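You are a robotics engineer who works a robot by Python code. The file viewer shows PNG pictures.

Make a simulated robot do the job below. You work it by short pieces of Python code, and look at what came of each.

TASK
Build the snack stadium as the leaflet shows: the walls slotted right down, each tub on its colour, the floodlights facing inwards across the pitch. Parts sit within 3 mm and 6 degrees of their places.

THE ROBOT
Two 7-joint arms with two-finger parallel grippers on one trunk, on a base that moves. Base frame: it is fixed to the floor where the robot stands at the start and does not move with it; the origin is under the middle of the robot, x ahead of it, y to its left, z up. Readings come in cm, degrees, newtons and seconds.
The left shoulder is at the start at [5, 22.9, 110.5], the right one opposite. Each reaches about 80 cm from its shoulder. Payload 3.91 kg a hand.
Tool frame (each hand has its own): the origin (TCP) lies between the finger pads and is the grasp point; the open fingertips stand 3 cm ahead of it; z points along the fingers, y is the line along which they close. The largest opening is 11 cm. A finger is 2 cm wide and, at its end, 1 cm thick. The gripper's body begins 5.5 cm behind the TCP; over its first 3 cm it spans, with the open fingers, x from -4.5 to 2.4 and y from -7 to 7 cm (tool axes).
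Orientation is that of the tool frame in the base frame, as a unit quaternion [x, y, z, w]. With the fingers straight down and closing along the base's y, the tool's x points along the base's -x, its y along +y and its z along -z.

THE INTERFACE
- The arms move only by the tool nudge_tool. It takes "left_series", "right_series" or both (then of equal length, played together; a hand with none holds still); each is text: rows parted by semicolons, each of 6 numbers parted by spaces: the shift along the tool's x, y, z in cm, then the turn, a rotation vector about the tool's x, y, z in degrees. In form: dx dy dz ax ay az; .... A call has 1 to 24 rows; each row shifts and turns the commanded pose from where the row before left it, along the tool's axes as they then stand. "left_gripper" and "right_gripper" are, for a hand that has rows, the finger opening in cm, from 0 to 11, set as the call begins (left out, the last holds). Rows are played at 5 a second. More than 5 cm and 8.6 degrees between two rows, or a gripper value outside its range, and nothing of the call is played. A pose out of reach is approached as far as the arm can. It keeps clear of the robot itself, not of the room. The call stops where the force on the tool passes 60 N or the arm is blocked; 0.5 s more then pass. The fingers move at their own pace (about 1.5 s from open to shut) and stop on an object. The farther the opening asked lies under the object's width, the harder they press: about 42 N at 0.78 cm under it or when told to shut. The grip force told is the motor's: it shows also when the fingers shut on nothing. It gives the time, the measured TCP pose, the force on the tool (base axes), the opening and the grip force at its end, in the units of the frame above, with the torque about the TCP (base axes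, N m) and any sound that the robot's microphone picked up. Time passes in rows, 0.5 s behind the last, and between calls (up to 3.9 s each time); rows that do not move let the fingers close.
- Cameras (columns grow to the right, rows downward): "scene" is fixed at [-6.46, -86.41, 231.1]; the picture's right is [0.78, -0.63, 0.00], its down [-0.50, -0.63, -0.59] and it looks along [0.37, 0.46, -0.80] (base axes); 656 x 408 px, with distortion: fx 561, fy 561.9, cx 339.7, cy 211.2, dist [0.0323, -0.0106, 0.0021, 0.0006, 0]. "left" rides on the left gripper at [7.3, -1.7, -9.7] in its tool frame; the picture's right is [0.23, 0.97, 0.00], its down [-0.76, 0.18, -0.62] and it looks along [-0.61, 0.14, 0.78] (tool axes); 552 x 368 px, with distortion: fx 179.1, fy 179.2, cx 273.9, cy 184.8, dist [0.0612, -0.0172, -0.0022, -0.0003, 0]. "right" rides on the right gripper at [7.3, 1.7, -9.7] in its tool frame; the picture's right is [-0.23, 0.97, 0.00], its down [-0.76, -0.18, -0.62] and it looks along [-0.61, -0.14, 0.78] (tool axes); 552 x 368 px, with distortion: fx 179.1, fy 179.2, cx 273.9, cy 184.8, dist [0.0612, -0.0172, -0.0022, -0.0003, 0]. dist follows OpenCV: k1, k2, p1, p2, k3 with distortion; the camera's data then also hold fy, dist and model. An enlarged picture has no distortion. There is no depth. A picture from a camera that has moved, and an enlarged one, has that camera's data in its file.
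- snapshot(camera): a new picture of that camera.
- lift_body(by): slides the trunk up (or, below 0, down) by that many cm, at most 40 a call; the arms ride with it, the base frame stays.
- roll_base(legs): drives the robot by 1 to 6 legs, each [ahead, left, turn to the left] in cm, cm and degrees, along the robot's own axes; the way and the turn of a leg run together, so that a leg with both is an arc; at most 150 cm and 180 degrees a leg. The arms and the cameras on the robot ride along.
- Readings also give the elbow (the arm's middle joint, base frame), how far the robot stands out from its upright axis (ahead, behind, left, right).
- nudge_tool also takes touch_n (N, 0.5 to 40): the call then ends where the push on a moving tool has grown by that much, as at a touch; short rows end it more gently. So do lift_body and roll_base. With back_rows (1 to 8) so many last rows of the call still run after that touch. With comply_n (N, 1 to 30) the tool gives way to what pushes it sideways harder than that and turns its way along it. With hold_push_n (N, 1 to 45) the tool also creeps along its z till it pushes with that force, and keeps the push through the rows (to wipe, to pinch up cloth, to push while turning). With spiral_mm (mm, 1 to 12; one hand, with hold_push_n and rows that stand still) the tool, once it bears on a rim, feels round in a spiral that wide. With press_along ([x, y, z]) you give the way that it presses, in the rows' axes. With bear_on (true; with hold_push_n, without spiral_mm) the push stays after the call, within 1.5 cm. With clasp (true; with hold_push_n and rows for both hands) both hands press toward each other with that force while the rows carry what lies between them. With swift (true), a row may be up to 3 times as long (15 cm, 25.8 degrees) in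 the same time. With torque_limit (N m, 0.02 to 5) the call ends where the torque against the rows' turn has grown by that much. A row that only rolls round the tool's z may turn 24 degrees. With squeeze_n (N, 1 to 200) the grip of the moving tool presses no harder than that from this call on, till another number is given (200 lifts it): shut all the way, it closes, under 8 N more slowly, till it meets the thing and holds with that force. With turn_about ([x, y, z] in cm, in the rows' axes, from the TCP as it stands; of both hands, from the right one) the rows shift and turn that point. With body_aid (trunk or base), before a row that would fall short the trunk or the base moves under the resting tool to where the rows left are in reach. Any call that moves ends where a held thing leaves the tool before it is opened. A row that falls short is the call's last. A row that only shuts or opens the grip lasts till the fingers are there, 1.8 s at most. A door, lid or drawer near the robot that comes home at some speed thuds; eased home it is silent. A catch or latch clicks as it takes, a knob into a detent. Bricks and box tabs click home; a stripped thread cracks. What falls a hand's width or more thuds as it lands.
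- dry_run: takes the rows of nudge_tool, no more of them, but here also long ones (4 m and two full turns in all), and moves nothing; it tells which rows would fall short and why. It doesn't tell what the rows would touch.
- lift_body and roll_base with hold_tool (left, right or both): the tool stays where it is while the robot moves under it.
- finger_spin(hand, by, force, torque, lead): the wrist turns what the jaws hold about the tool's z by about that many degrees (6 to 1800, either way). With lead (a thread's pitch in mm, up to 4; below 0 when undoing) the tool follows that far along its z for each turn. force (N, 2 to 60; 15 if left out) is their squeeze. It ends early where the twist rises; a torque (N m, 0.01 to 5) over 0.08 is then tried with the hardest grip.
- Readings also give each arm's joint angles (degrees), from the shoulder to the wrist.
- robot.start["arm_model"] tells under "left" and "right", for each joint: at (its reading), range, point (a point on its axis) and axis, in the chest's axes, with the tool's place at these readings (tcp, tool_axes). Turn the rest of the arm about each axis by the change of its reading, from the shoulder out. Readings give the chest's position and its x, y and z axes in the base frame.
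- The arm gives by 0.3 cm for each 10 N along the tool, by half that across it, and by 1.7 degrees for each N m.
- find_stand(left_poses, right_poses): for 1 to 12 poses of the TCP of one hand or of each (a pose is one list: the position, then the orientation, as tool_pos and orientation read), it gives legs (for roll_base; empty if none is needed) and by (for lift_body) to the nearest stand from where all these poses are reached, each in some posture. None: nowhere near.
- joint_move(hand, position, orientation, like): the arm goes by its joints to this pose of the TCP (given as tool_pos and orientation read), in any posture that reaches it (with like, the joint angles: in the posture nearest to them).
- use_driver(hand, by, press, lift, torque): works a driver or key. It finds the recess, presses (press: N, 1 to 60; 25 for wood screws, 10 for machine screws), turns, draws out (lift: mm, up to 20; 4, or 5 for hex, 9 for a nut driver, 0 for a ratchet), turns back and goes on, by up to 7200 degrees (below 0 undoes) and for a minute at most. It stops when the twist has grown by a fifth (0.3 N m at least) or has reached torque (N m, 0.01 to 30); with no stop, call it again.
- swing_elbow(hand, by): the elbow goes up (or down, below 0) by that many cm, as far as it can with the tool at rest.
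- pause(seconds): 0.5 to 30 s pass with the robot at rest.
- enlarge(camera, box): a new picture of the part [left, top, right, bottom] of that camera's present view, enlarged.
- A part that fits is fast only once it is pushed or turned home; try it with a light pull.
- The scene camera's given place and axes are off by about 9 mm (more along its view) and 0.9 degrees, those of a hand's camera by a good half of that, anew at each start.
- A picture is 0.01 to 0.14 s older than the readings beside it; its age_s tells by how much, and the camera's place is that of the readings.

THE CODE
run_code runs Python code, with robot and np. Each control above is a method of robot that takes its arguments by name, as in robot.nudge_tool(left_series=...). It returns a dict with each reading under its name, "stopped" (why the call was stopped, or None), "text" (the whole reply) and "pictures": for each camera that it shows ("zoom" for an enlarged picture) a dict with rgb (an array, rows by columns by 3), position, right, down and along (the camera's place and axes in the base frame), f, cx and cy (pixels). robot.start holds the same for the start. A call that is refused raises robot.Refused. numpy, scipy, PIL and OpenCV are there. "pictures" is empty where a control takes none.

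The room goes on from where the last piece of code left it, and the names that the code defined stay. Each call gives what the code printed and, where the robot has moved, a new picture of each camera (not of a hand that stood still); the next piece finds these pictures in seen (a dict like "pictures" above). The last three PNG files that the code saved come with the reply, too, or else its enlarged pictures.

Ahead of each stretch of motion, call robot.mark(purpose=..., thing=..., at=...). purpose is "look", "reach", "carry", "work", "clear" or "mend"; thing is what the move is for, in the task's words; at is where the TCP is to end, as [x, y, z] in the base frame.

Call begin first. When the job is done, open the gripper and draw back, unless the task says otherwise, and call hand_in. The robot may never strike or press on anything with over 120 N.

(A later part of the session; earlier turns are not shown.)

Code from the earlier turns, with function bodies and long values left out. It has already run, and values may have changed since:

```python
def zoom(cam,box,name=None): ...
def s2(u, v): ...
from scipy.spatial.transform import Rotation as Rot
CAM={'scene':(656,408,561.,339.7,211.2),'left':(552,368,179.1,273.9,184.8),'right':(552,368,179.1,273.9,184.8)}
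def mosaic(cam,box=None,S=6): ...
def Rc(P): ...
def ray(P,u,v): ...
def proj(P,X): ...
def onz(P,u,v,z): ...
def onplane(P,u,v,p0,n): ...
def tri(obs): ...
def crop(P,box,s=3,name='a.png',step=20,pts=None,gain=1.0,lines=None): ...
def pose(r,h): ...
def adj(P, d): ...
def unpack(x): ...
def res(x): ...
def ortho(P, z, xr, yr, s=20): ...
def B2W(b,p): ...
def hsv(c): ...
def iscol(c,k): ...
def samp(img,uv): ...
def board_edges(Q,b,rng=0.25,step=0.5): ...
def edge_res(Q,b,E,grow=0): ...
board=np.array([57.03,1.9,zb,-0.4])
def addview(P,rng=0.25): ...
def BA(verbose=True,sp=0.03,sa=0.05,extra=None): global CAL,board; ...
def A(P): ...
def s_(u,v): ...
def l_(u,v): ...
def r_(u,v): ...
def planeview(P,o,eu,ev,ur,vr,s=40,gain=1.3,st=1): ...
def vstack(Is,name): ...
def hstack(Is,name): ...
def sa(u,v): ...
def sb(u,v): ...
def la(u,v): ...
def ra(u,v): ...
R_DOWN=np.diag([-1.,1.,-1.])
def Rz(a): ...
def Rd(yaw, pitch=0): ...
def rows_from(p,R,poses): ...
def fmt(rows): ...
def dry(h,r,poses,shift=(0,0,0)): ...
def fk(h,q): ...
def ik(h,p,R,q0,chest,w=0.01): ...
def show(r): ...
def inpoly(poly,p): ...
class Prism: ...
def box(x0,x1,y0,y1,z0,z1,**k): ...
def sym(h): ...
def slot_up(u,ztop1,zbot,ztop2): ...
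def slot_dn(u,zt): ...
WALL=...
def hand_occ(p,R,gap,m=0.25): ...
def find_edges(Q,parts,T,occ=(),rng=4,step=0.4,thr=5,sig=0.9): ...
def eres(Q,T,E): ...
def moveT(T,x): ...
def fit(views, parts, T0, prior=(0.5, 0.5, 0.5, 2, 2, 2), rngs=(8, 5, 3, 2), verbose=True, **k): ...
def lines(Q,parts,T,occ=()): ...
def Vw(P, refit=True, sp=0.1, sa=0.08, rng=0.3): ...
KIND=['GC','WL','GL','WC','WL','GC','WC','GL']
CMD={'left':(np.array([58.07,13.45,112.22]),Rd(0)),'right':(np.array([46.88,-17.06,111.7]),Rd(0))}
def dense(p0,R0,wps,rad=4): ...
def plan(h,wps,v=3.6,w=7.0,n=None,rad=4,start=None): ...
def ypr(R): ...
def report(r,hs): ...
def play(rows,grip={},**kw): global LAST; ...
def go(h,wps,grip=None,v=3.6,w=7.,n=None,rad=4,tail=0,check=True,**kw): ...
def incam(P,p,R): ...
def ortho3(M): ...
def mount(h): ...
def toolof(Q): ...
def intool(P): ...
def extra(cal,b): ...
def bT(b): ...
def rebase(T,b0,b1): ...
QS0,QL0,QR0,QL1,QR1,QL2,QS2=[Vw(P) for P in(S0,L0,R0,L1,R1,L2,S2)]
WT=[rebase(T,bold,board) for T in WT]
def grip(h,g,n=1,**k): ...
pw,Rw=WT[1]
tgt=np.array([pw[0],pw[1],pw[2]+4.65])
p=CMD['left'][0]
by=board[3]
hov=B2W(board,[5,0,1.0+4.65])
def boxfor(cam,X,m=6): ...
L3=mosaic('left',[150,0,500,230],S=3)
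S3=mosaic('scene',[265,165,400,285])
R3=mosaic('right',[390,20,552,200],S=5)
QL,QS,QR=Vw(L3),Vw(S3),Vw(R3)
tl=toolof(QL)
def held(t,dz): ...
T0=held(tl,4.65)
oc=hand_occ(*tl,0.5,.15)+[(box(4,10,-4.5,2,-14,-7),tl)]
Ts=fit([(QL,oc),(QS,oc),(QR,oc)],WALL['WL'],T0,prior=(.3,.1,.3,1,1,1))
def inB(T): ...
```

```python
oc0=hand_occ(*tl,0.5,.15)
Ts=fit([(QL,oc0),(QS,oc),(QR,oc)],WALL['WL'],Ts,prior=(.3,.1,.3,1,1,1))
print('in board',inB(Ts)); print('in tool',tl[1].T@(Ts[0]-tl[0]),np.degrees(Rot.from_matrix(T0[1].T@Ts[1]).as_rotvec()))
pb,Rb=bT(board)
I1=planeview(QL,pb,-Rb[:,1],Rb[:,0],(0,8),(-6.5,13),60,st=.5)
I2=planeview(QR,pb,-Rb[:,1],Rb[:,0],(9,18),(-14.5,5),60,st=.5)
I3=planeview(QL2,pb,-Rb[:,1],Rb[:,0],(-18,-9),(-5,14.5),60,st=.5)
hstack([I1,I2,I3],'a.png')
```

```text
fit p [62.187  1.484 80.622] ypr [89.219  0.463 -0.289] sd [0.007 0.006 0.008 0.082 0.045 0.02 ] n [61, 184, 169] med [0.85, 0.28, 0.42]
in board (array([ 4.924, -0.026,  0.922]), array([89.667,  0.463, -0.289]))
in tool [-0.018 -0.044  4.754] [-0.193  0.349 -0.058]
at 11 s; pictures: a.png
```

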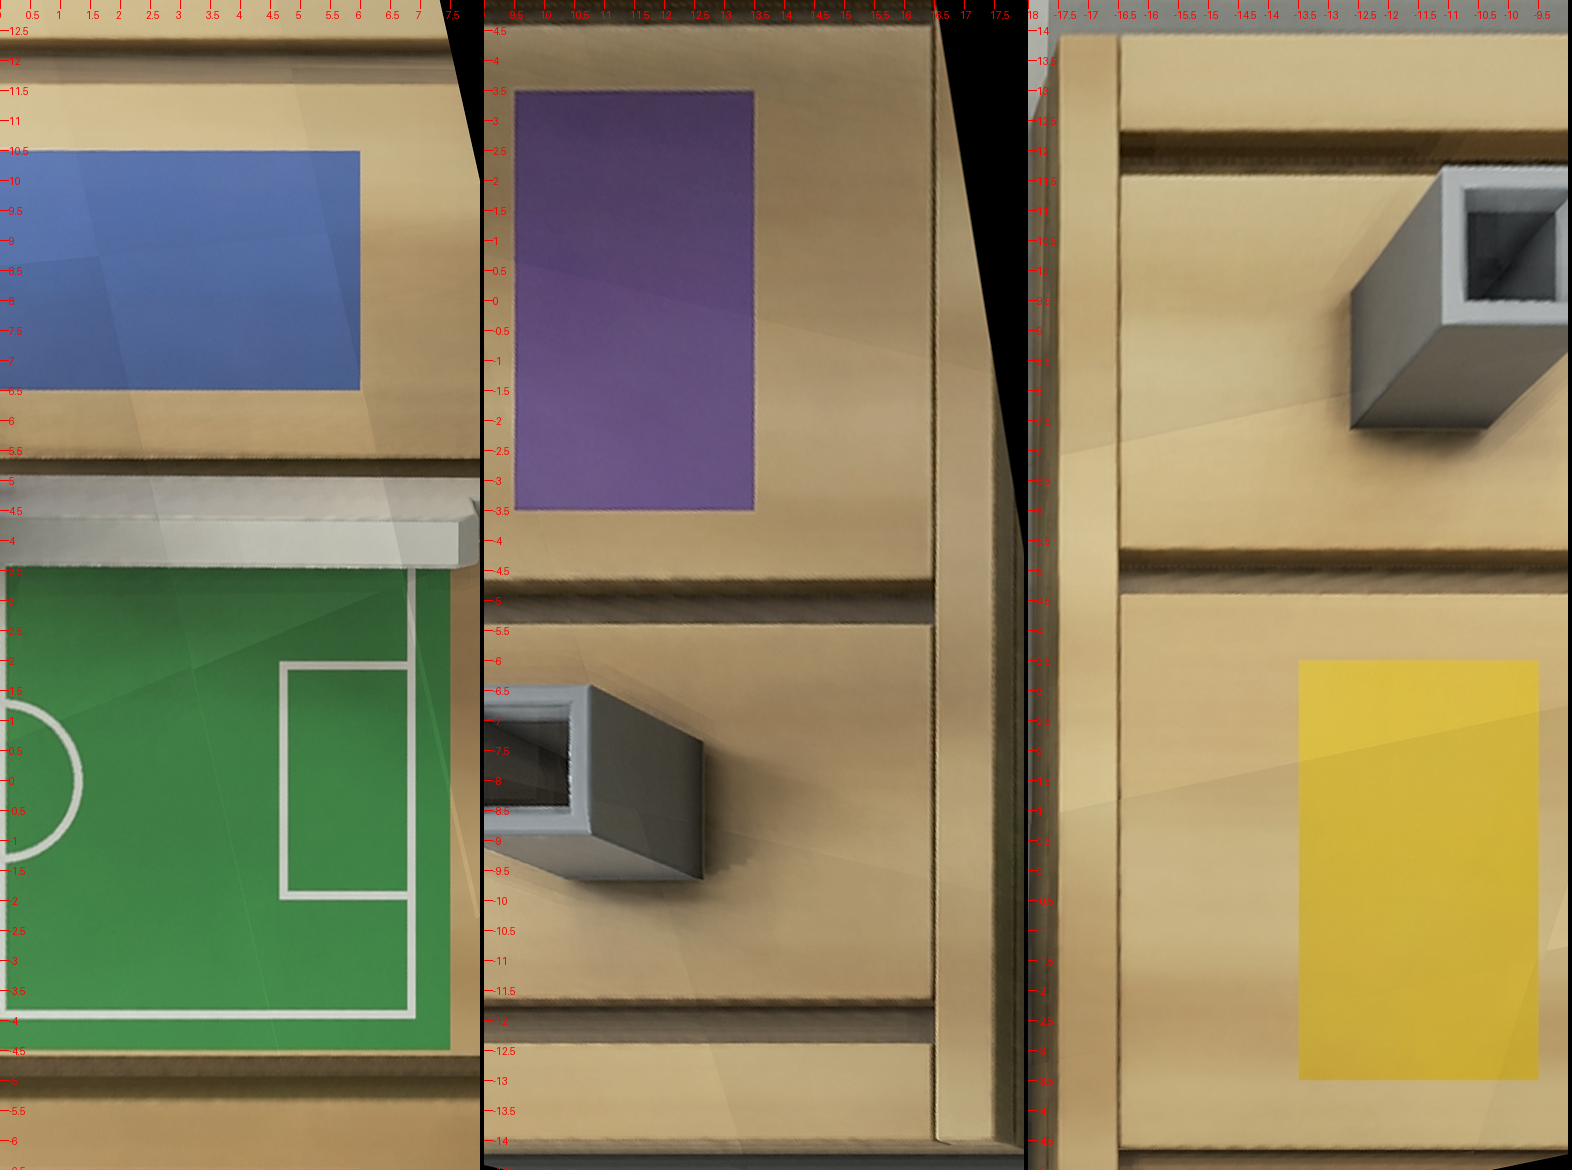

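```python
def inWorld(p,yaw):
    pb,Rb=bT(board); return pb+Rb@np.array(p,float),Rb@Rz(yaw)
def toolfor(Tdes,Tobj,Ttool):
    M=Tdes[1]@Tobj[1].T; return Tdes[0]+M@(Ttool[0]-Tobj[0]),M@Ttool[1]
def rel(Tobj,Ttool): return Ttool[1].T@(Tobj[0]-Ttool[0]),Ttool[1].T@Tobj[1]
def comp(T,U): return T[0]+T[1]@U[0],T[1]@U[1]
CMD['left']=tl; INH=rel(Ts,tl)
r=go('left',[toolfor(inWorld([5,0,0.3],90),Ts,tl)],n=2)
PLACED=[]
def lookwall(kind,guess=None,lbox=[150,0,500,230],useR=True,save=True):
    global QL,QS,QR,tl
    QL=Vw(mosaic('left',lbox,S=3),rng=.35); QS=Vw(mosaic('scene',[265,165,400,285]))
    tl=toolof(QL); print('tool by sight',tl[0],ypr(tl[1]),'cmd',CMD['left'][0],ypr(CMD['left'][1]))
    oc0=hand_occ(*tl,0.5,.15)+PLACED; oc=oc0+[(box(4,10,-4.5,2,-14,-7),tl),(box(-5,5,-5,5,-30,-12),tl)]
    vs=[(QL,oc0),(QS,oc)]
    if useR:
        QR=Vw(mosaic('right',[390,20,552,200],S=5)); vs.append((QR,oc))
    T=fit(vs,WALL[kind],guess or comp(tl,INH),prior=(.3,.1,.3,1,1,1))
    print('in board',*inB(T)); u=rel(T,tl); print('in tool',u[0],np.degrees(Rot.from_matrix(R_DOWN@u[1]).as_rotvec()))
    if save:
        hstack([crop(QS,[0,0,810,720],1.3,None,step=0,lines=lines(QS,WALL[kind],T,oc)),crop(QL,[200,0,800,690],1.35,None,step=0,lines=lines(QL,WALL[kind],T,oc0))],'a.png')
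    return T
Ts=lookwall('WL')
```

```text
left pos [62.45  1.56 84.67] ypr [89.838 -0.567 -0.08 ] | minus cmd [ 0.215  0.097 -0.084] [ 0.217 -0.274  0.227] | F [-1.1, 0.8, 0.1] M [-0.01, -0.01, 0.02] gap 0.49 grip 42.4 q [87.2, 14.8, -99.2, 86.8, -92.3, 80.5, -17.7]
stopped: None | time_s: 11.8 | left joints allow a turn about the tool's z of: [150.0, -190.0] | chest [16.09, -0.01, 110.78]
   left 128 board pts, shift [ 0.008  0.068  0.023  0.082  0.013 -0.049] res 0.09
   scene 188 board pts, shift [-0.039 -0.072  0.022 -0.023  0.013 -0.02 ] res 0.1
tool by sight [62.233  1.521 84.744] [89.872 -0.608  0.002] cmd [62.235  1.463 84.754] [89.609 -0.349  0.193]
   right 84 board pts, shift [-0.046 -0.018 -0.111  0.037  0.022  0.011] res 0.1
 fit p [62.282  1.593 80.001] ypr [89.866 -0.266 -0.264] sd [0.007 0.006 0.008 0.082 0.046 0.02 ] n [60, 185, 174] med [0.69, 0.25, 0.48]
in board [5.018 0.084 0.301] [90.314 -0.266 -0.264]
in tool [-0.023 -0.048  4.743] [-0.266  0.342 -0.006]
at 12 s; pictures: scene, left, a.png
```

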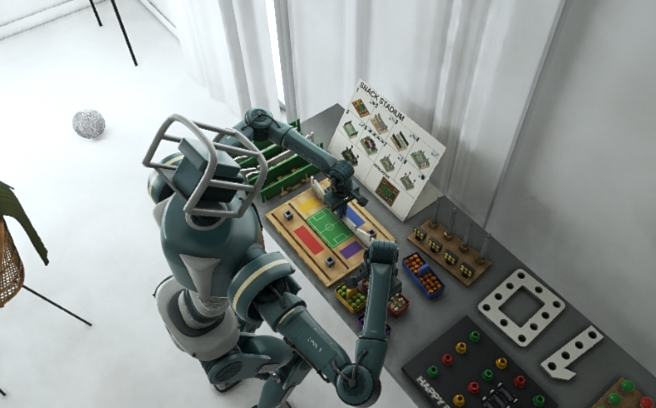

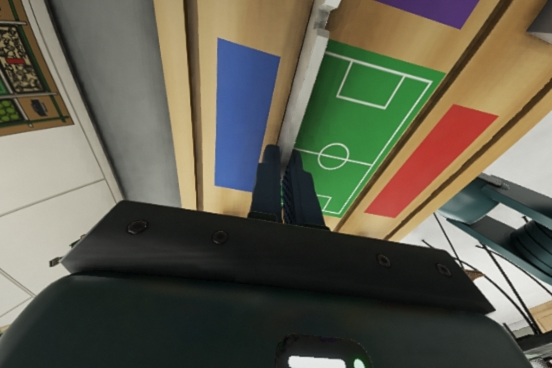

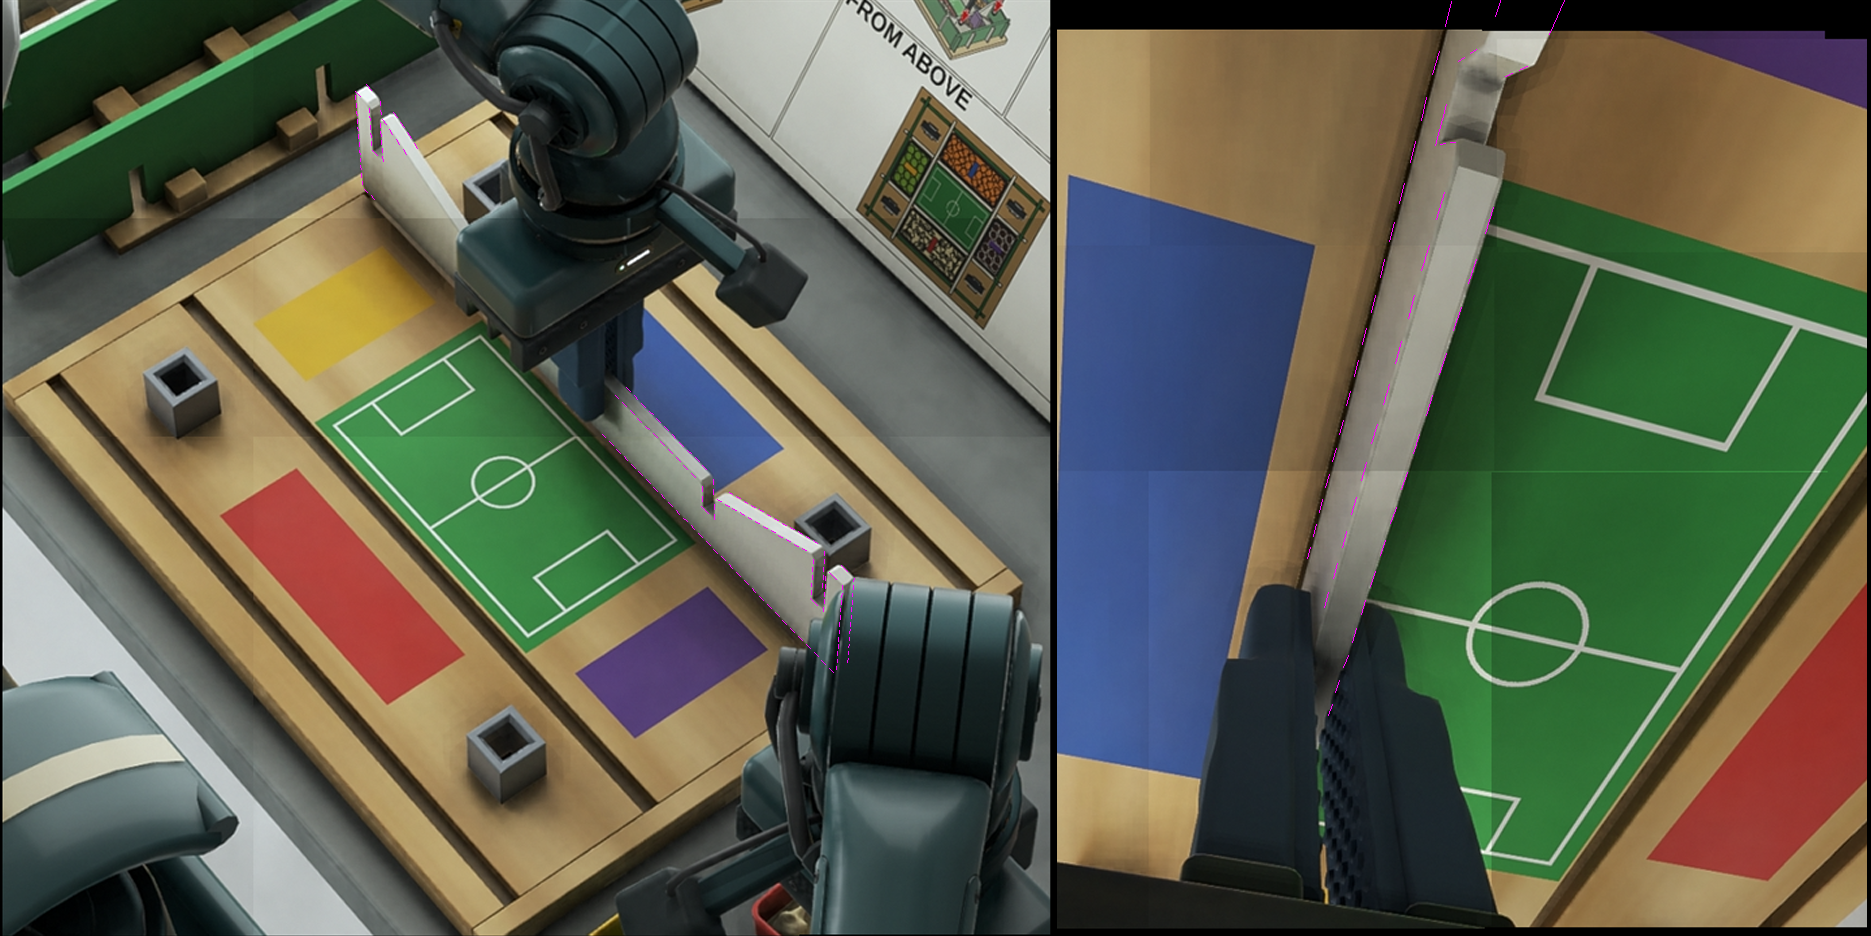

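```python
CMD['left']=tl; INH=rel(Ts,tl)
a=toolfor(inWorld([5,0,0.2],90.05),Ts,tl); b=toolfor(inWorld([5,0,-0.75],90.05),Ts,tl)
rows=rows_from(*tl,[a,a,(a[0]*.67+b[0]*.33,a[1]),(a[0]*.33+b[0]*.67,a[1]),b])
r=play({'left':rows},touch_n=5)
Ts=lookwall('WL')
```

```text
left pos [62.34  1.48 83.81] ypr [89.513 -0.323  0.326] | minus cmd [0.103 0.021 0.117] [-0.019  0.059 -0.093] | F [0.1, 0.8, 3.8] M [-0.01, 0.03, -0.05] gap 0.49 grip 41.7 q [86.2, 14.5, -99.6, 86.0, -92.8, 79.7, -18.6]
stopped: None | time_s: 13.1 | left joints allow a turn about the tool's z of: [150.0, -190.0] | chest [16.06, -0.01, 110.78]
   left 117 board pts, shift [-0.054 -0.082 -0.124  0.071  0.048 -0.005] res 0.09
   scene 190 board pts, shift [-0.031 -0.072  0.029 -0.024  0.01  -0.017] res 0.1
tool by sight [62.241  1.404 83.821] [89.362 -0.362  0.262] cmd [62.237  1.459 83.693] [89.606 -0.342  0.266]
   right 87 board pts, shift [-0.052 -0.011 -0.103  0.043  0.022  0.011] res 0.1
 fit p [62.283  1.452 79.049] ypr [89.345  0.08  -0.143] sd [0.007 0.004 0.007 0.061 0.043 0.021] n [59, 159, 153] med [0.19, 0.29, 0.37]
in board [ 5.02  -0.058 -0.651] [89.794  0.08  -0.143]
in tool [-0.018 -0.063  4.772] [-0.405  0.442 -0.017]
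at 13 s; pictures: scene, left, a.png
```

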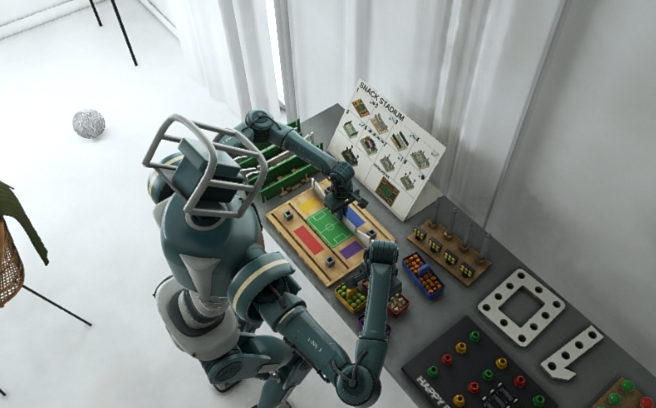

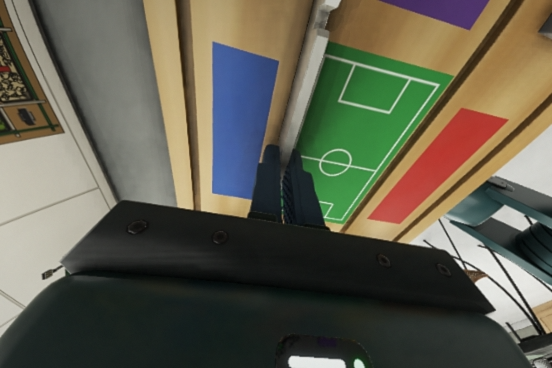

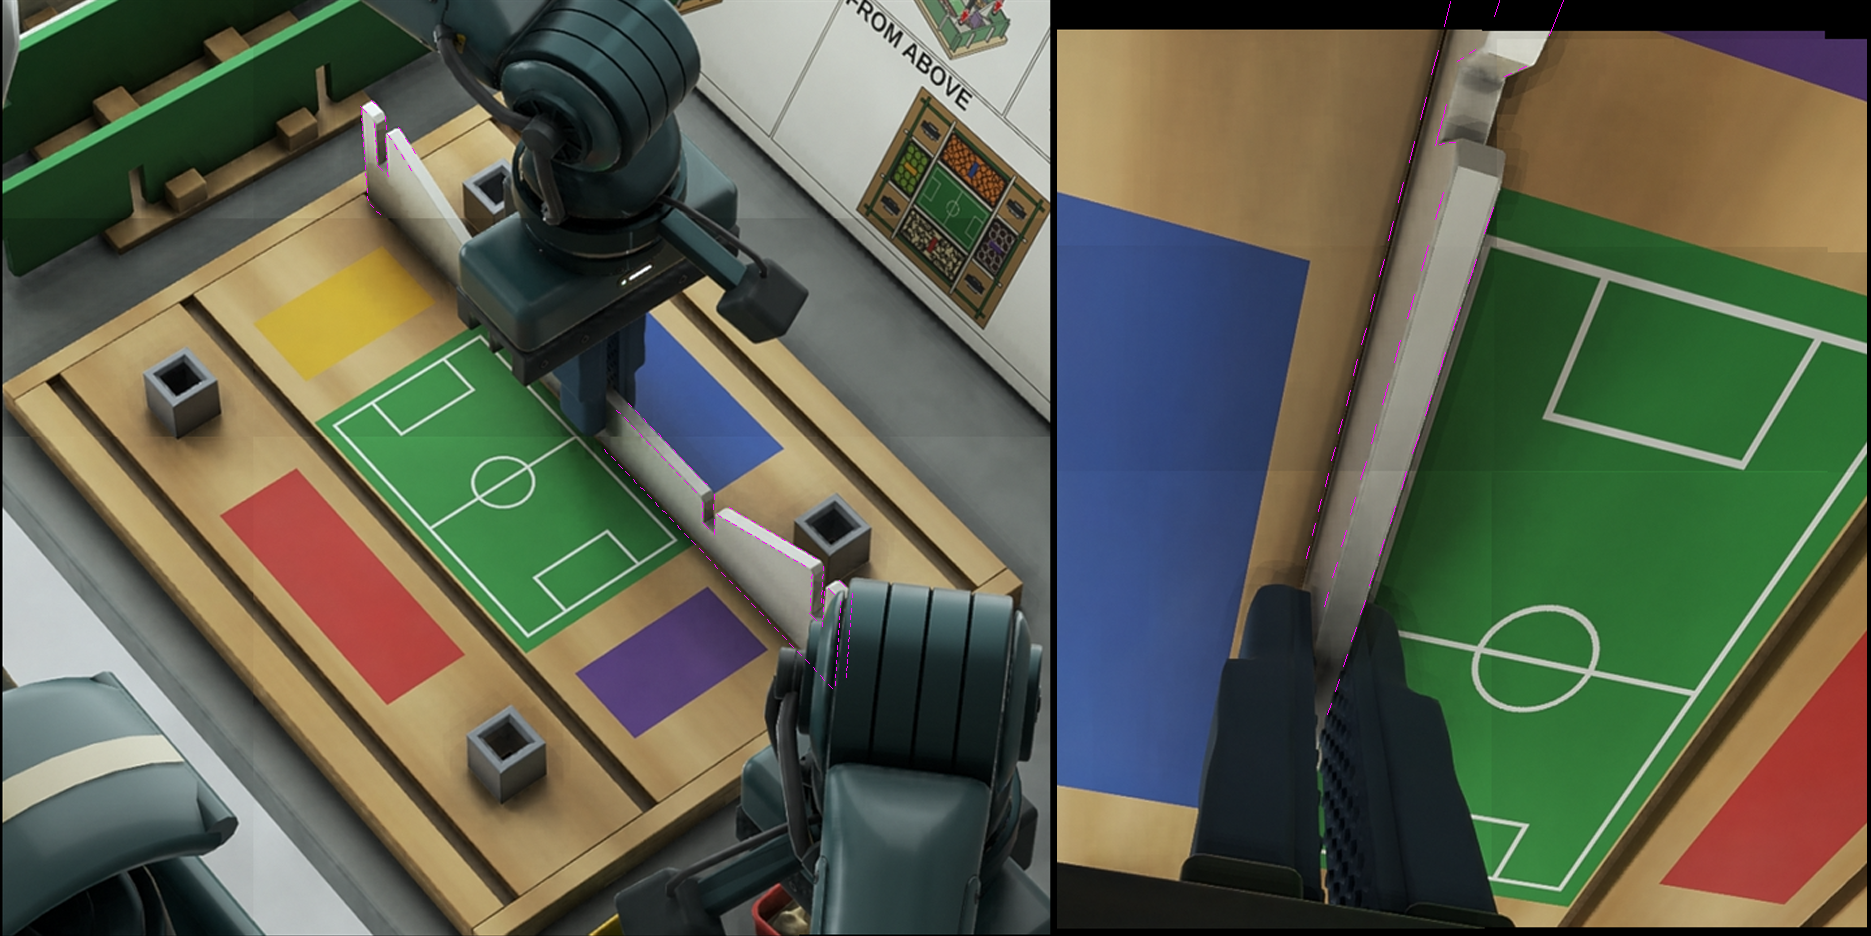

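```python
CMD['left']=tl
PLACED.append((WALL['WL'],inWorld([5,0,-0.64],90)))
RACKT=(np.mean([WT[i][0]-Rz(-2.05)[:,1]*3*i for i in range(8)],0),Rz(-2.05)); INRACK=[0,2,3,4,5,6,7]
def rackparts(): return [Prism(WALL[KIND[i]].poly,3*i-.3,3*i+.3) for i in INRACK]
def rackpos(i): return RACKT[0]+RACKT[1][:,1]*3*i
GZ={'WL':4.7,'GL':7.0,'WC':4.5,'GC':6.4}
def to_rack(i,up=92.5):
    p=CMD['left'][0]; w=rackpos(i)
    robot.mark(purpose='reach',thing=NAME[KIND[i]],at=[w[0],w[1],w[2]+GZ[KIND[i]]])
    return go('left',[((p[0],p[1],up+1),CMD['left'][1],3),((w[0],w[1],up+1.5),Rd(-2.05),3),((w[0],w[1],89.5),Rd(-2.05))],v=3.8,w=8)
NAME={'WL':'white long wall','GL':'green long wall','WC':'white cross wall','GC':'green cross wall'}
def lookrack(i):
    global tl
    Q=A(mosaic('left',[180,0,440,230],S=3)); t=toolof(Q)
    T=fit([(Q,hand_occ(*t,1.7))],rackparts(),RACKT,prior=(.2,.2,.2,.15,.15,.15),rngs=(9,6,3,2))
    tl=toolfor(RACKT,T,t); print('tool by sight',tl[0],ypr(tl[1]),'cmd',CMD['left'][0],'wall in tool',tl[1].T@(rackpos(i)-tl[0]))
    crop(Q,[0,0,780,690],1.2,'a.png',step=0,lines=lines(Q,rackparts(),T,hand_occ(*t,1.7)))
robot.mark(purpose='clear',thing='white long wall',at=[tl[0][0],tl[0][1],93])
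r=grip('left',1.7)
r=to_rack(4)
lookrack(4)
```

```text
left pos [62.27  1.49 83.5 ] ypr [89.35  -0.484  0.327] | minus cmd [ 0.029  0.086 -0.321] [ 0.123  0.063 -0.012] | F [-0.2, -0.3, -0.3] M [0.0, -0.01, -0.01] gap 1.7 grip 0.0 q [86.0, 14.4, -99.8, 86.0, -93.0, 79.5, -18.5]
stopped: None | time_s: 13.7 | left joints allow a turn about the tool's z of: [150.0, -190.0] | chest [16.09, -0.01, 110.77]
left pos [59.62 36.26 89.31] ypr [-2.062  0.458 -0.008] | minus cmd [ 0.088  0.103 -0.19 ] [ 0.008  0.458 -0.012] | F [0.3, 0.0, -0.9] M [-0.02, 0.0, 0.02] gap 1.7 grip 0.0 q [92.0, 69.6, -96.6, 103.6, -90.2, 85.6, -148.2]
stopped: None | time_s: 17.8 | left joints allow a turn about the tool's z of: [20.0, -320.0] | chest [16.14, -0.09, 110.59]
 fit p [59.12  24.082 78.669] ypr [-2.068 -0.117 -0.03 ] sd [0.006 0.003 0.013 0.045 0.048 0.015] n [563] med [0.36]
tool by sight [59.554 36.193 89.414] [-2.083  0.38  -0.058] cmd [59.532 36.157 89.5  ] wall in tool [-0.051 -0.027 10.771]
at 18 s; pictures: scene, left, a.png
```

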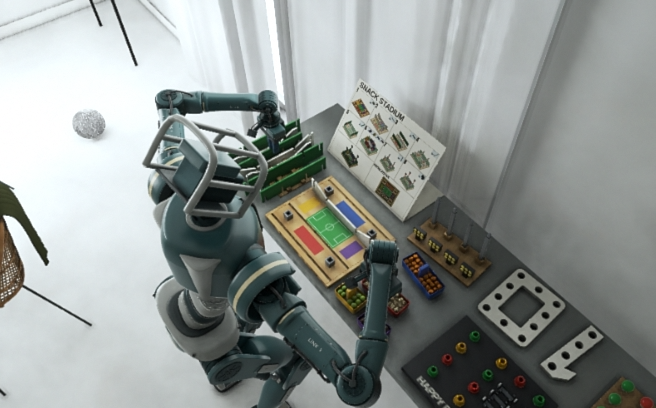

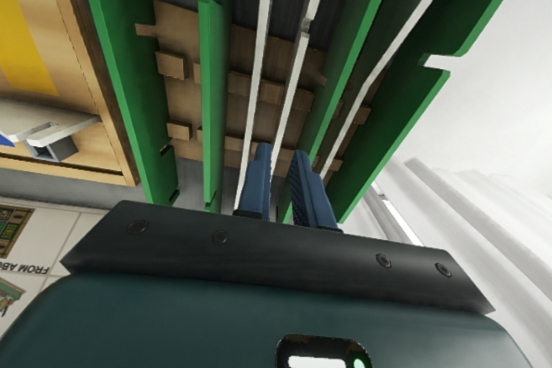

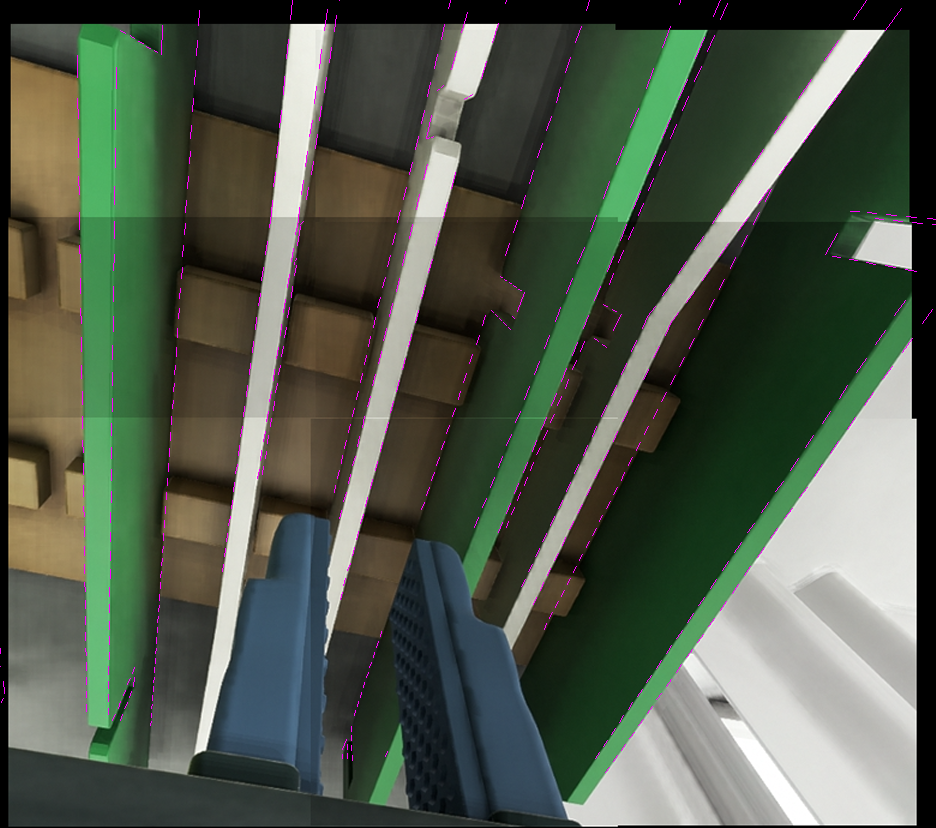

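```python
def blend(h,t,gp=0.7,ga=0.5):
    p,R=CMD[h]; w=Rot.from_matrix(t[1]@R.T).as_rotvec(); CMD[h]=(p+gp*(t[0]-p),Rot.from_rotvec(w*ga).as_matrix()@R)
blend('left',tl); CMD['left']=(CMD['left'][0],Rz(0.1)@CMD['left'][1])
def pickwall(i):
    w=rackpos(i); k=KIND[i]
    r=go('left',[(w+[0,0,GZ[k]],Rd(-2.05))],v=1.8)
    r=grip('left',0); INRACK.remove(i); return r
def carrywall(i,x,y,yaw,zb,lift=8.0):
    global INH
    k=KIND[i]; p=CMD['left'][0]; hov=B2W(board,[x,y,zb+GZ[k]+.04]); Rt=Rd(yaw+board[3])
    robot.mark(purpose='carry',thing=NAME[k],at=B2W(board,[x,y,GZ[k]-(.6 if yaw else 0)]).tolist())
    INH=(np.array([0,-0.04,GZ[k]+.04]),R_DOWN)
    top=max(p[2]+lift+3,hov[2]+4)
    return go('left',[((p[0],p[1],top),CMD['left'][1],3),((hov[0],hov[1],max(top-1.5,hov[2]+4)),Rt,3.5),(hov,Rt)],v=3.2,w=7.8)
r=pickwall(4)
assert 0.3<r['left_finger_gap']<0.65
r=carrywall(4,-5,0,90,0.6)
Ts=lookwall('WL')
crop(R3,[0,670,100,760],9,'b.png',step=10,gain=1.4)
```

```text
left pos [59.58 36.26 83.24] ypr [-2.063  0.456 -0.123] | minus cmd [ 0.048  0.103 -0.103] [-0.106  0.46  -0.012] | F [0.3, 0.4, 1.1] M [-0.03, -0.03, 0.01] gap 1.7 grip 0.0 q [84.8, 68.1, -98.9, 101.5, -94.5, 77.3, -148.1]
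stopped: None | time_s: 19.4 | left joints allow a turn about the tool's z of: [20.0, -320.0] | chest [16.13, -0.09, 110.59]
left pos [59.6  36.26 83.24] ypr [-2.063  0.456 -0.123] | minus cmd [ 0.068  0.103 -0.103] [-0.106  0.46  -0.012] | F [0.1, 0.3, 1.1] M [0.02, 0.02, -0.01] gap 0.5 grip 41.9 q [84.8, 68.1, -98.9, 101.5, -94.5, 77.3, -148.1]
stopped: None | time_s: 19.9 | left joints allow a turn about the tool's z of: [20.0, -320.0] | chest [16.14, -0.09, 110.59]
left pos [52.14  1.63 84.88] ypr [89.514 -0.161  0.163] | minus cmd [-0.123  0.042 -0.16 ] [ 0.163  0.161 -0.038] | F [-0.3, -0.1, -0.4] M [0.0, 0.01, 0.01] gap 0.48 grip 42.0 q [89.3, 18.9, -101.2, 109.7, -94.2, 79.7, 0.7]
stopped: None | time_s: 24.2 | left joints allow a turn about the tool's z of: [170.0, -170.0] | chest [16.09, -0.01, 110.31]
   left 62 board pts, shift [ 0.011  0.036  0.026  0.001 -0.024 -0.043] res 0.11
   scene 119 board pts, shift [-0.047 -0.052  0.049 -0.018  0.015 -0.013] res 0.11
tool by sight [52.207  1.631 84.968] [89.497 -0.203  0.34 ] cmd [52.263  1.588 85.04 ] [89.552  0.     0.   ]
   right 73 board pts, shift [-0.054 -0.034 -0.104  0.029  0.023  0.029] res 0.08
 fit p [52.227  1.671 80.333] ypr [89.419 -0.462  0.087] sd [0.007 0.005 0.011 0.069 0.063 0.018] n [61, 188, 146] med [0.71, 0.24, 0.47]
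in board [-5.037  0.083  0.633] [89.867 -0.462  0.087]
in tool [-0.024 -0.047  4.635] [-0.254 -0.259 -0.077]
at 24 s; pictures: scene, left, a.png, b.png
```

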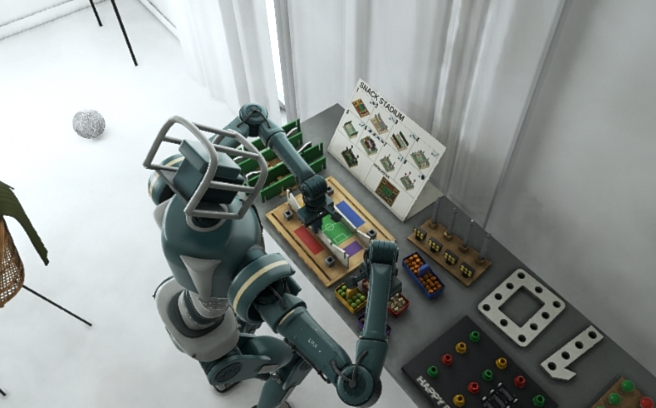

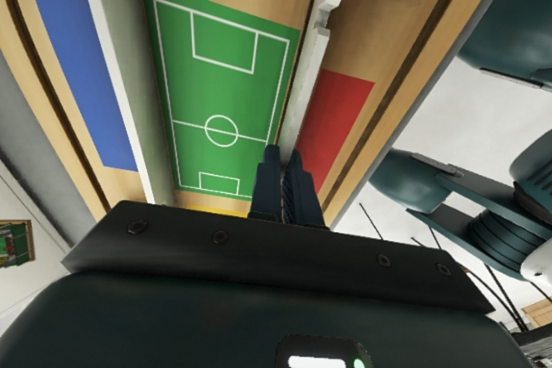

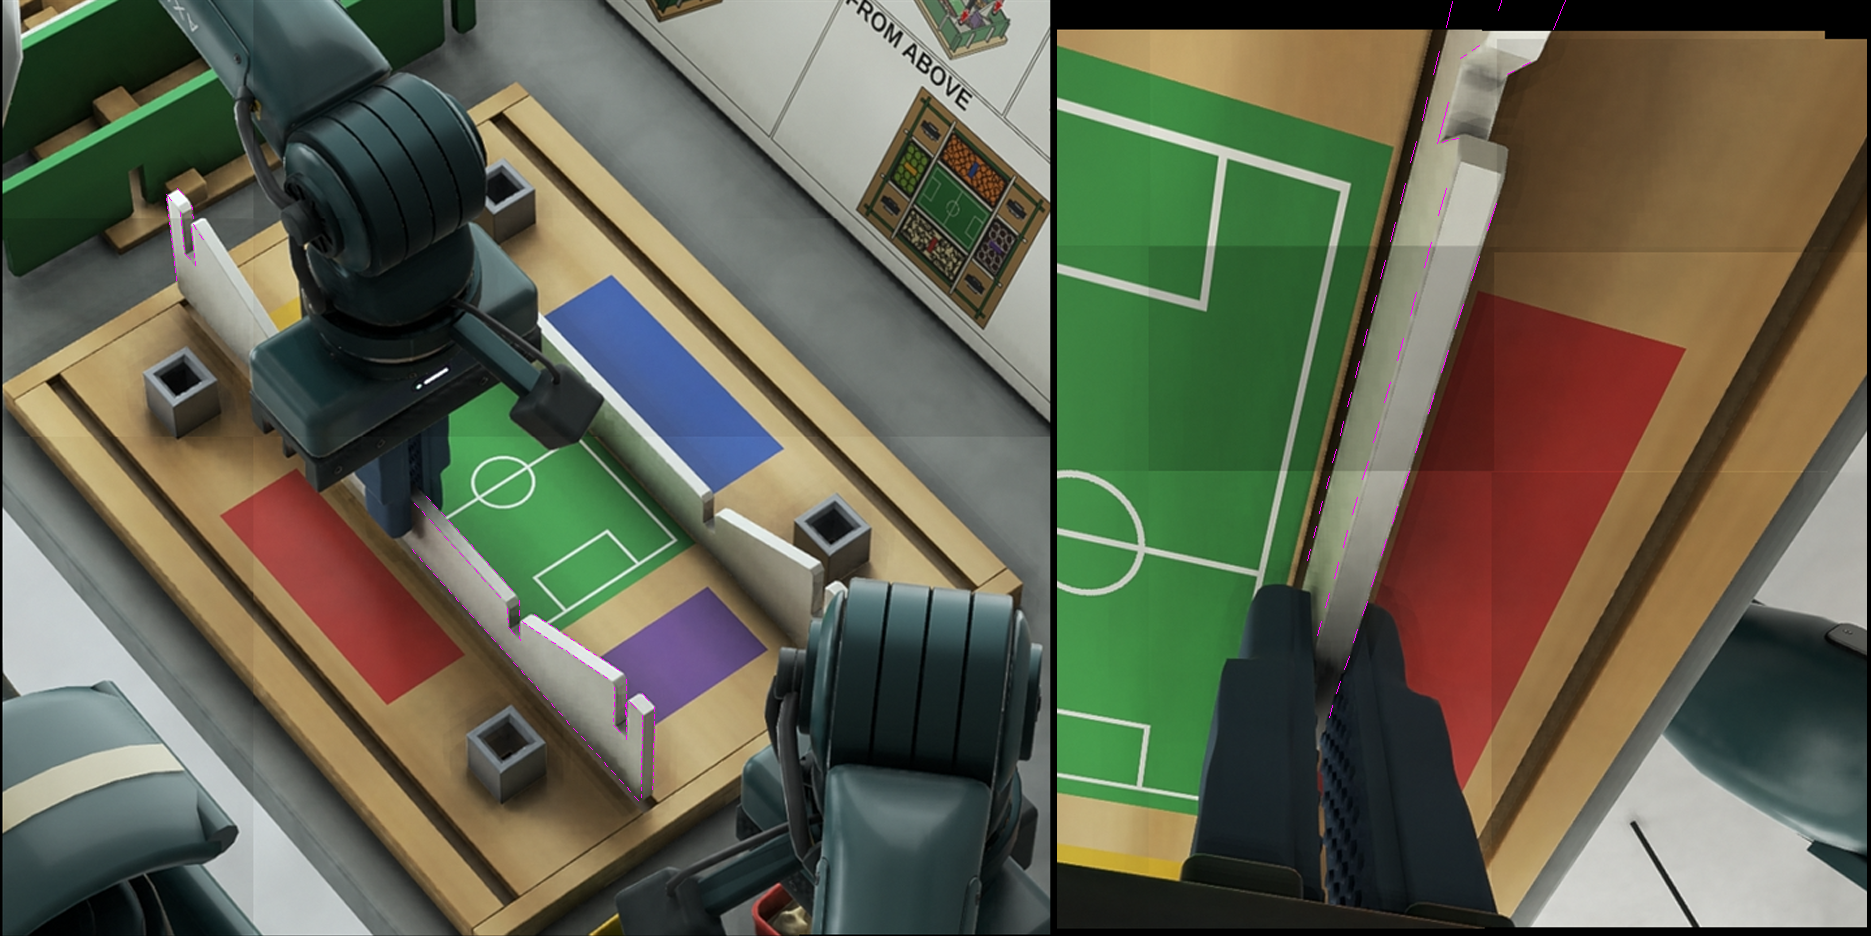

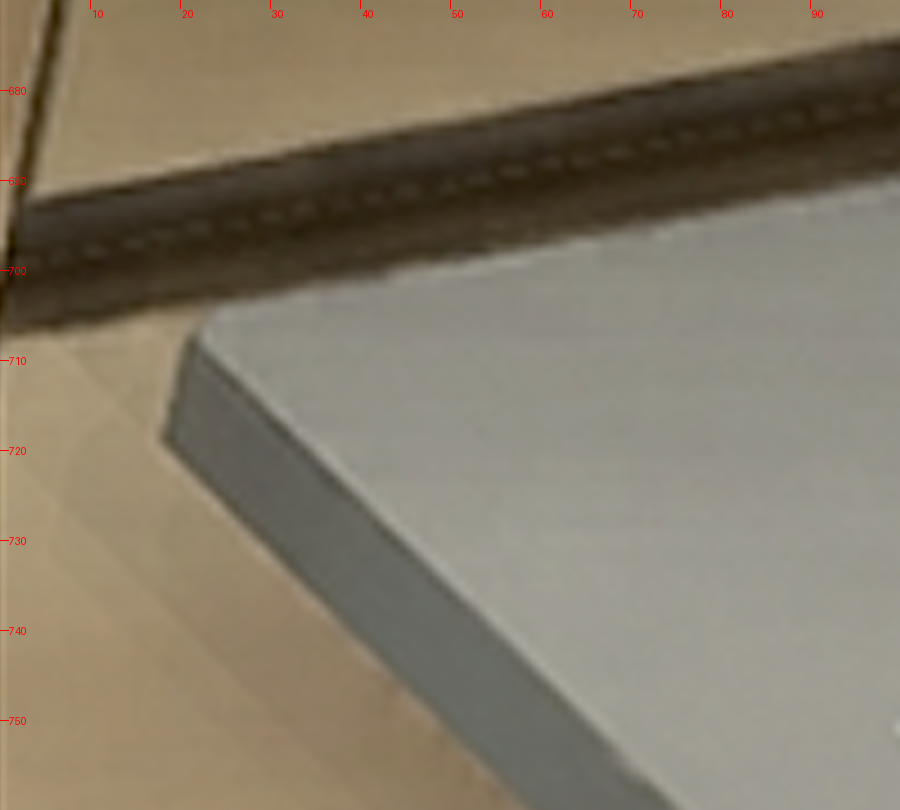

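```python
def insertwall(Ts,x,y,yaw,z1,z2,step=0.33,ga=0.5,touch=6,**k):
    global INH
    INH=rel(Ts,tl); CMD['left']=tl
    pd,Rdes=inWorld([x,y,z1],yaw)
    w=Rot.from_matrix(Rdes@Ts[1].T).as_rotvec(); wd=np.degrees(w)
    wd=np.sign(wd)*np.maximum(np.abs(wd)-0.12,np.abs(wd)*0.3)
    Rn=Rot.from_rotvec(np.radians(wd)).as_matrix()@Ts[1]
    a=toolfor((pd,Rn),Ts,tl); n=int(np.ceil((z1-z2)/step))
    rows=rows_from(*tl,[a]+[(a[0]-[0,0,(z1-z2)*(j+1)/n],a[1]) for j in range(n)])
    return play({'left':rows},touch_n=touch,**k)
r=insertwall(Ts,-5,0,90,0.4,-0.78)
Ts=lookwall('WL')
```

```text
left pos [52.22  1.56 83.46] ypr [89.352  0.162 -0.001] | minus cmd [-0.021 -0.015 -0.095] [-0.026 -0.313 -0.184] | F [-0.1, 0.8, 3.8] M [-0.18, 0.04, -0.07] gap 0.48 grip 42.3 q [88.0, 18.9, -102.2, 109.4, -96.2, 78.2, 0.8]
stopped: None | time_s: 25.7 | left joints allow a turn about the tool's z of: [170.0, -170.0] | chest [16.07, -0.02, 110.32]
   left 47 board pts, shift [ 0.027 -0.041  0.096  0.007  0.006  0.007] res 0.06
   scene 121 board pts, shift [-0.044 -0.045  0.044 -0.015  0.015 -0.009] res 0.17
tool by sight [52.22   1.528 83.676] [89.401  0.239 -0.089] cmd [52.241  1.575 83.555] [89.536  0.14   0.313]
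   right 68 board pts, shift [-0.057 -0.034 -0.108  0.023  0.026  0.03 ] res 0.76
 fit p [52.343  1.592 79.214] ypr [89.403 -0.666 -1.026] sd [0.009 0.005 0.015 0.068 0.088 0.018] n [60, 183, 108] med [0.26, 0.41, 0.68]
in board [-4.921  0.005 -0.485] [89.851 -0.666 -1.026]
in tool [-0.085 -0.115  4.461] [-0.937 -0.905 -0.007]
at 26 s; pictures: scene, left, a.png
```

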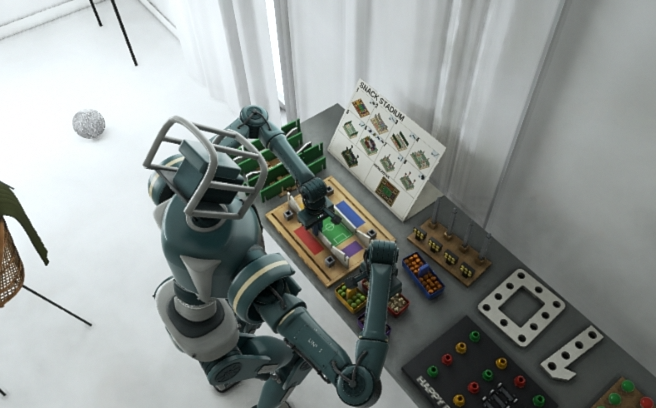

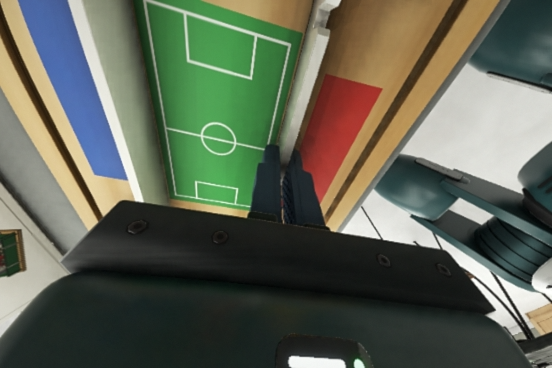

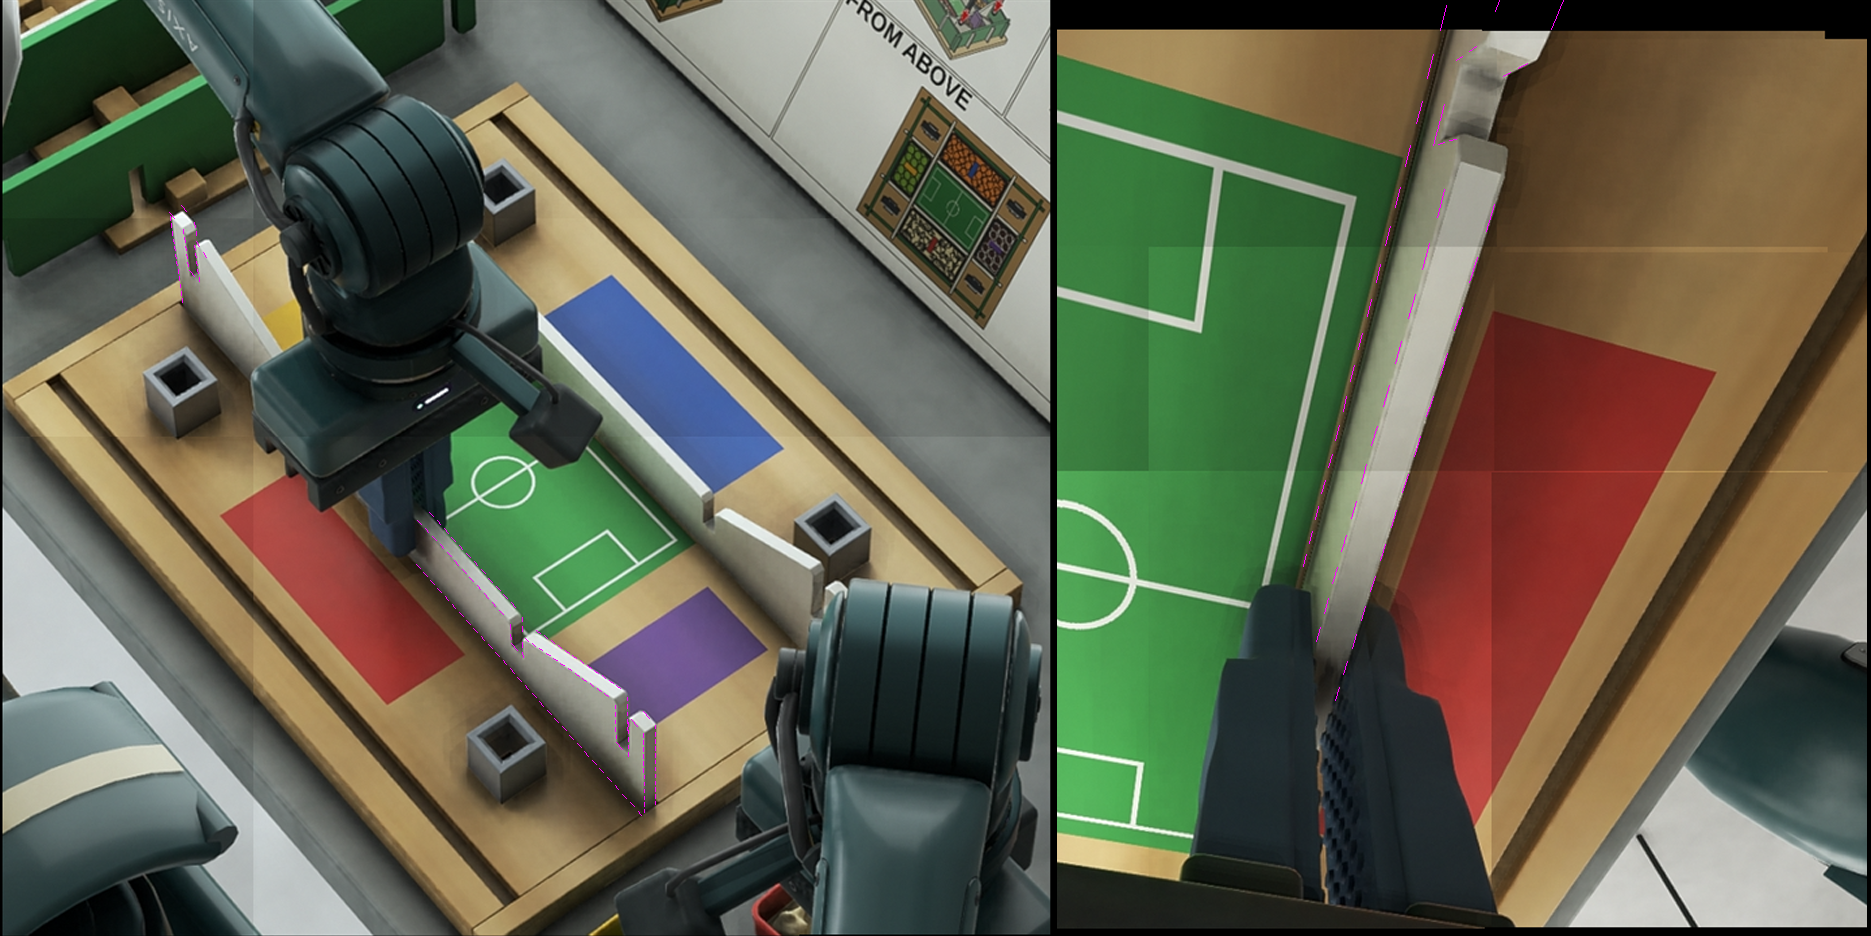

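```python
PLACED.insert(0,(box(-14,14,-17.5,17.5,-1.6,0.1),bT(board)))
oc0=hand_occ(*tl,0.5,.15)+PLACED; oc=oc0+[(box(4,10,-4.5,2,-14,-7),tl),(box(-5,5,-5,5,-30,-12),tl)]
T=fit([(QL,oc0),(QS,oc),(QR,oc)],WALL['WL'],comp(tl,INH),prior=(.3,.1,.3,1,1,1)); print(inB(T))
```

```text
fit p [52.248  1.526 79.045] ypr [89.372  0.05   0.141] sd [0.007 0.008 0.011 0.113 0.062 0.018] n [42, 146, 109] med [0.13, 0.17, 0.27]
(array([-5.015, -0.062, -0.655]), array([89.82 ,  0.05 ,  0.141]))
at 26 s; pictures: none, as the robot has not moved
```

```python
def letgo(name,g=1.7,h='left'):
    p=CMD[h][0]; robot.mark(purpose='clear',thing=name,at=[p[0],p[1],p[2]+8]); return grip(h,g)
PLACED.append((WALL['WL'],inWorld([-5,0,-0.65],90)))
r=letgo('white long wall')
def to_rack(i,up=92.5):
    p=CMD['left'][0]; w=rackpos(i)
    robot.mark(purpose='reach',thing=NAME[KIND[i]],at=[w[0],w[1],w[2]+GZ[KIND[i]]])
    return go('left',[((p[0],p[1],up+1),CMD['left'][1],3),((w[0],w[1],up+1.5),Rd(-2.05),3),((w[0],w[1],89.5),Rd(-2.05))],v=3.8,w=8)
r=to_rack(2)
lookrack(2)
```

```text
left pos [52.32  1.68 83.55] ypr [89.351  0.161 -0.163] | minus cmd [ 0.079  0.105 -0.005] [-0.026 -0.475 -0.184] | F [0.5, 0.4, 0.2] M [0.01, 0.04, -0.01] gap 1.68 grip 0.3 q [87.9, 18.9, -102.3, 109.4, -96.4, 78.1, 0.8]
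stopped: None | time_s: 26.4 | left joints allow a turn about the tool's z of: [170.0, -170.0] | chest [16.09, -0.02, 110.31]
left pos [59.38 30.3  89.22] ypr [-2.062 -0.346 -0.108] | minus cmd [ 0.062  0.14  -0.28 ] [-0.121 -0.342 -0.012] | F [0.5, 0.8, -0.3] M [0.02, 0.01, -0.01] gap 1.68 grip 0.0 q [88.6, 63.9, -92.9, 108.4, -92.0, 86.0, -137.6]
stopped: None | time_s: 30.3 | left joints allow a turn about the tool's z of: [30.0, -310.0] | chest [16.12, -0.11, 110.79]
 fit p [59.344 24.219 78.736] ypr [-2.065 -0.085 -0.045] sd [0.006 0.002 0.008 0.029 0.042 0.016] n [588] med [0.3]
tool by sight [59.275 30.247 89.355] [-2.126 -0.287 -0.086] cmd [59.318 30.16  89.5  ] wall in tool [ 0.008 -0.069 10.712]
at 30 s; pictures: scene, left, a.png
```

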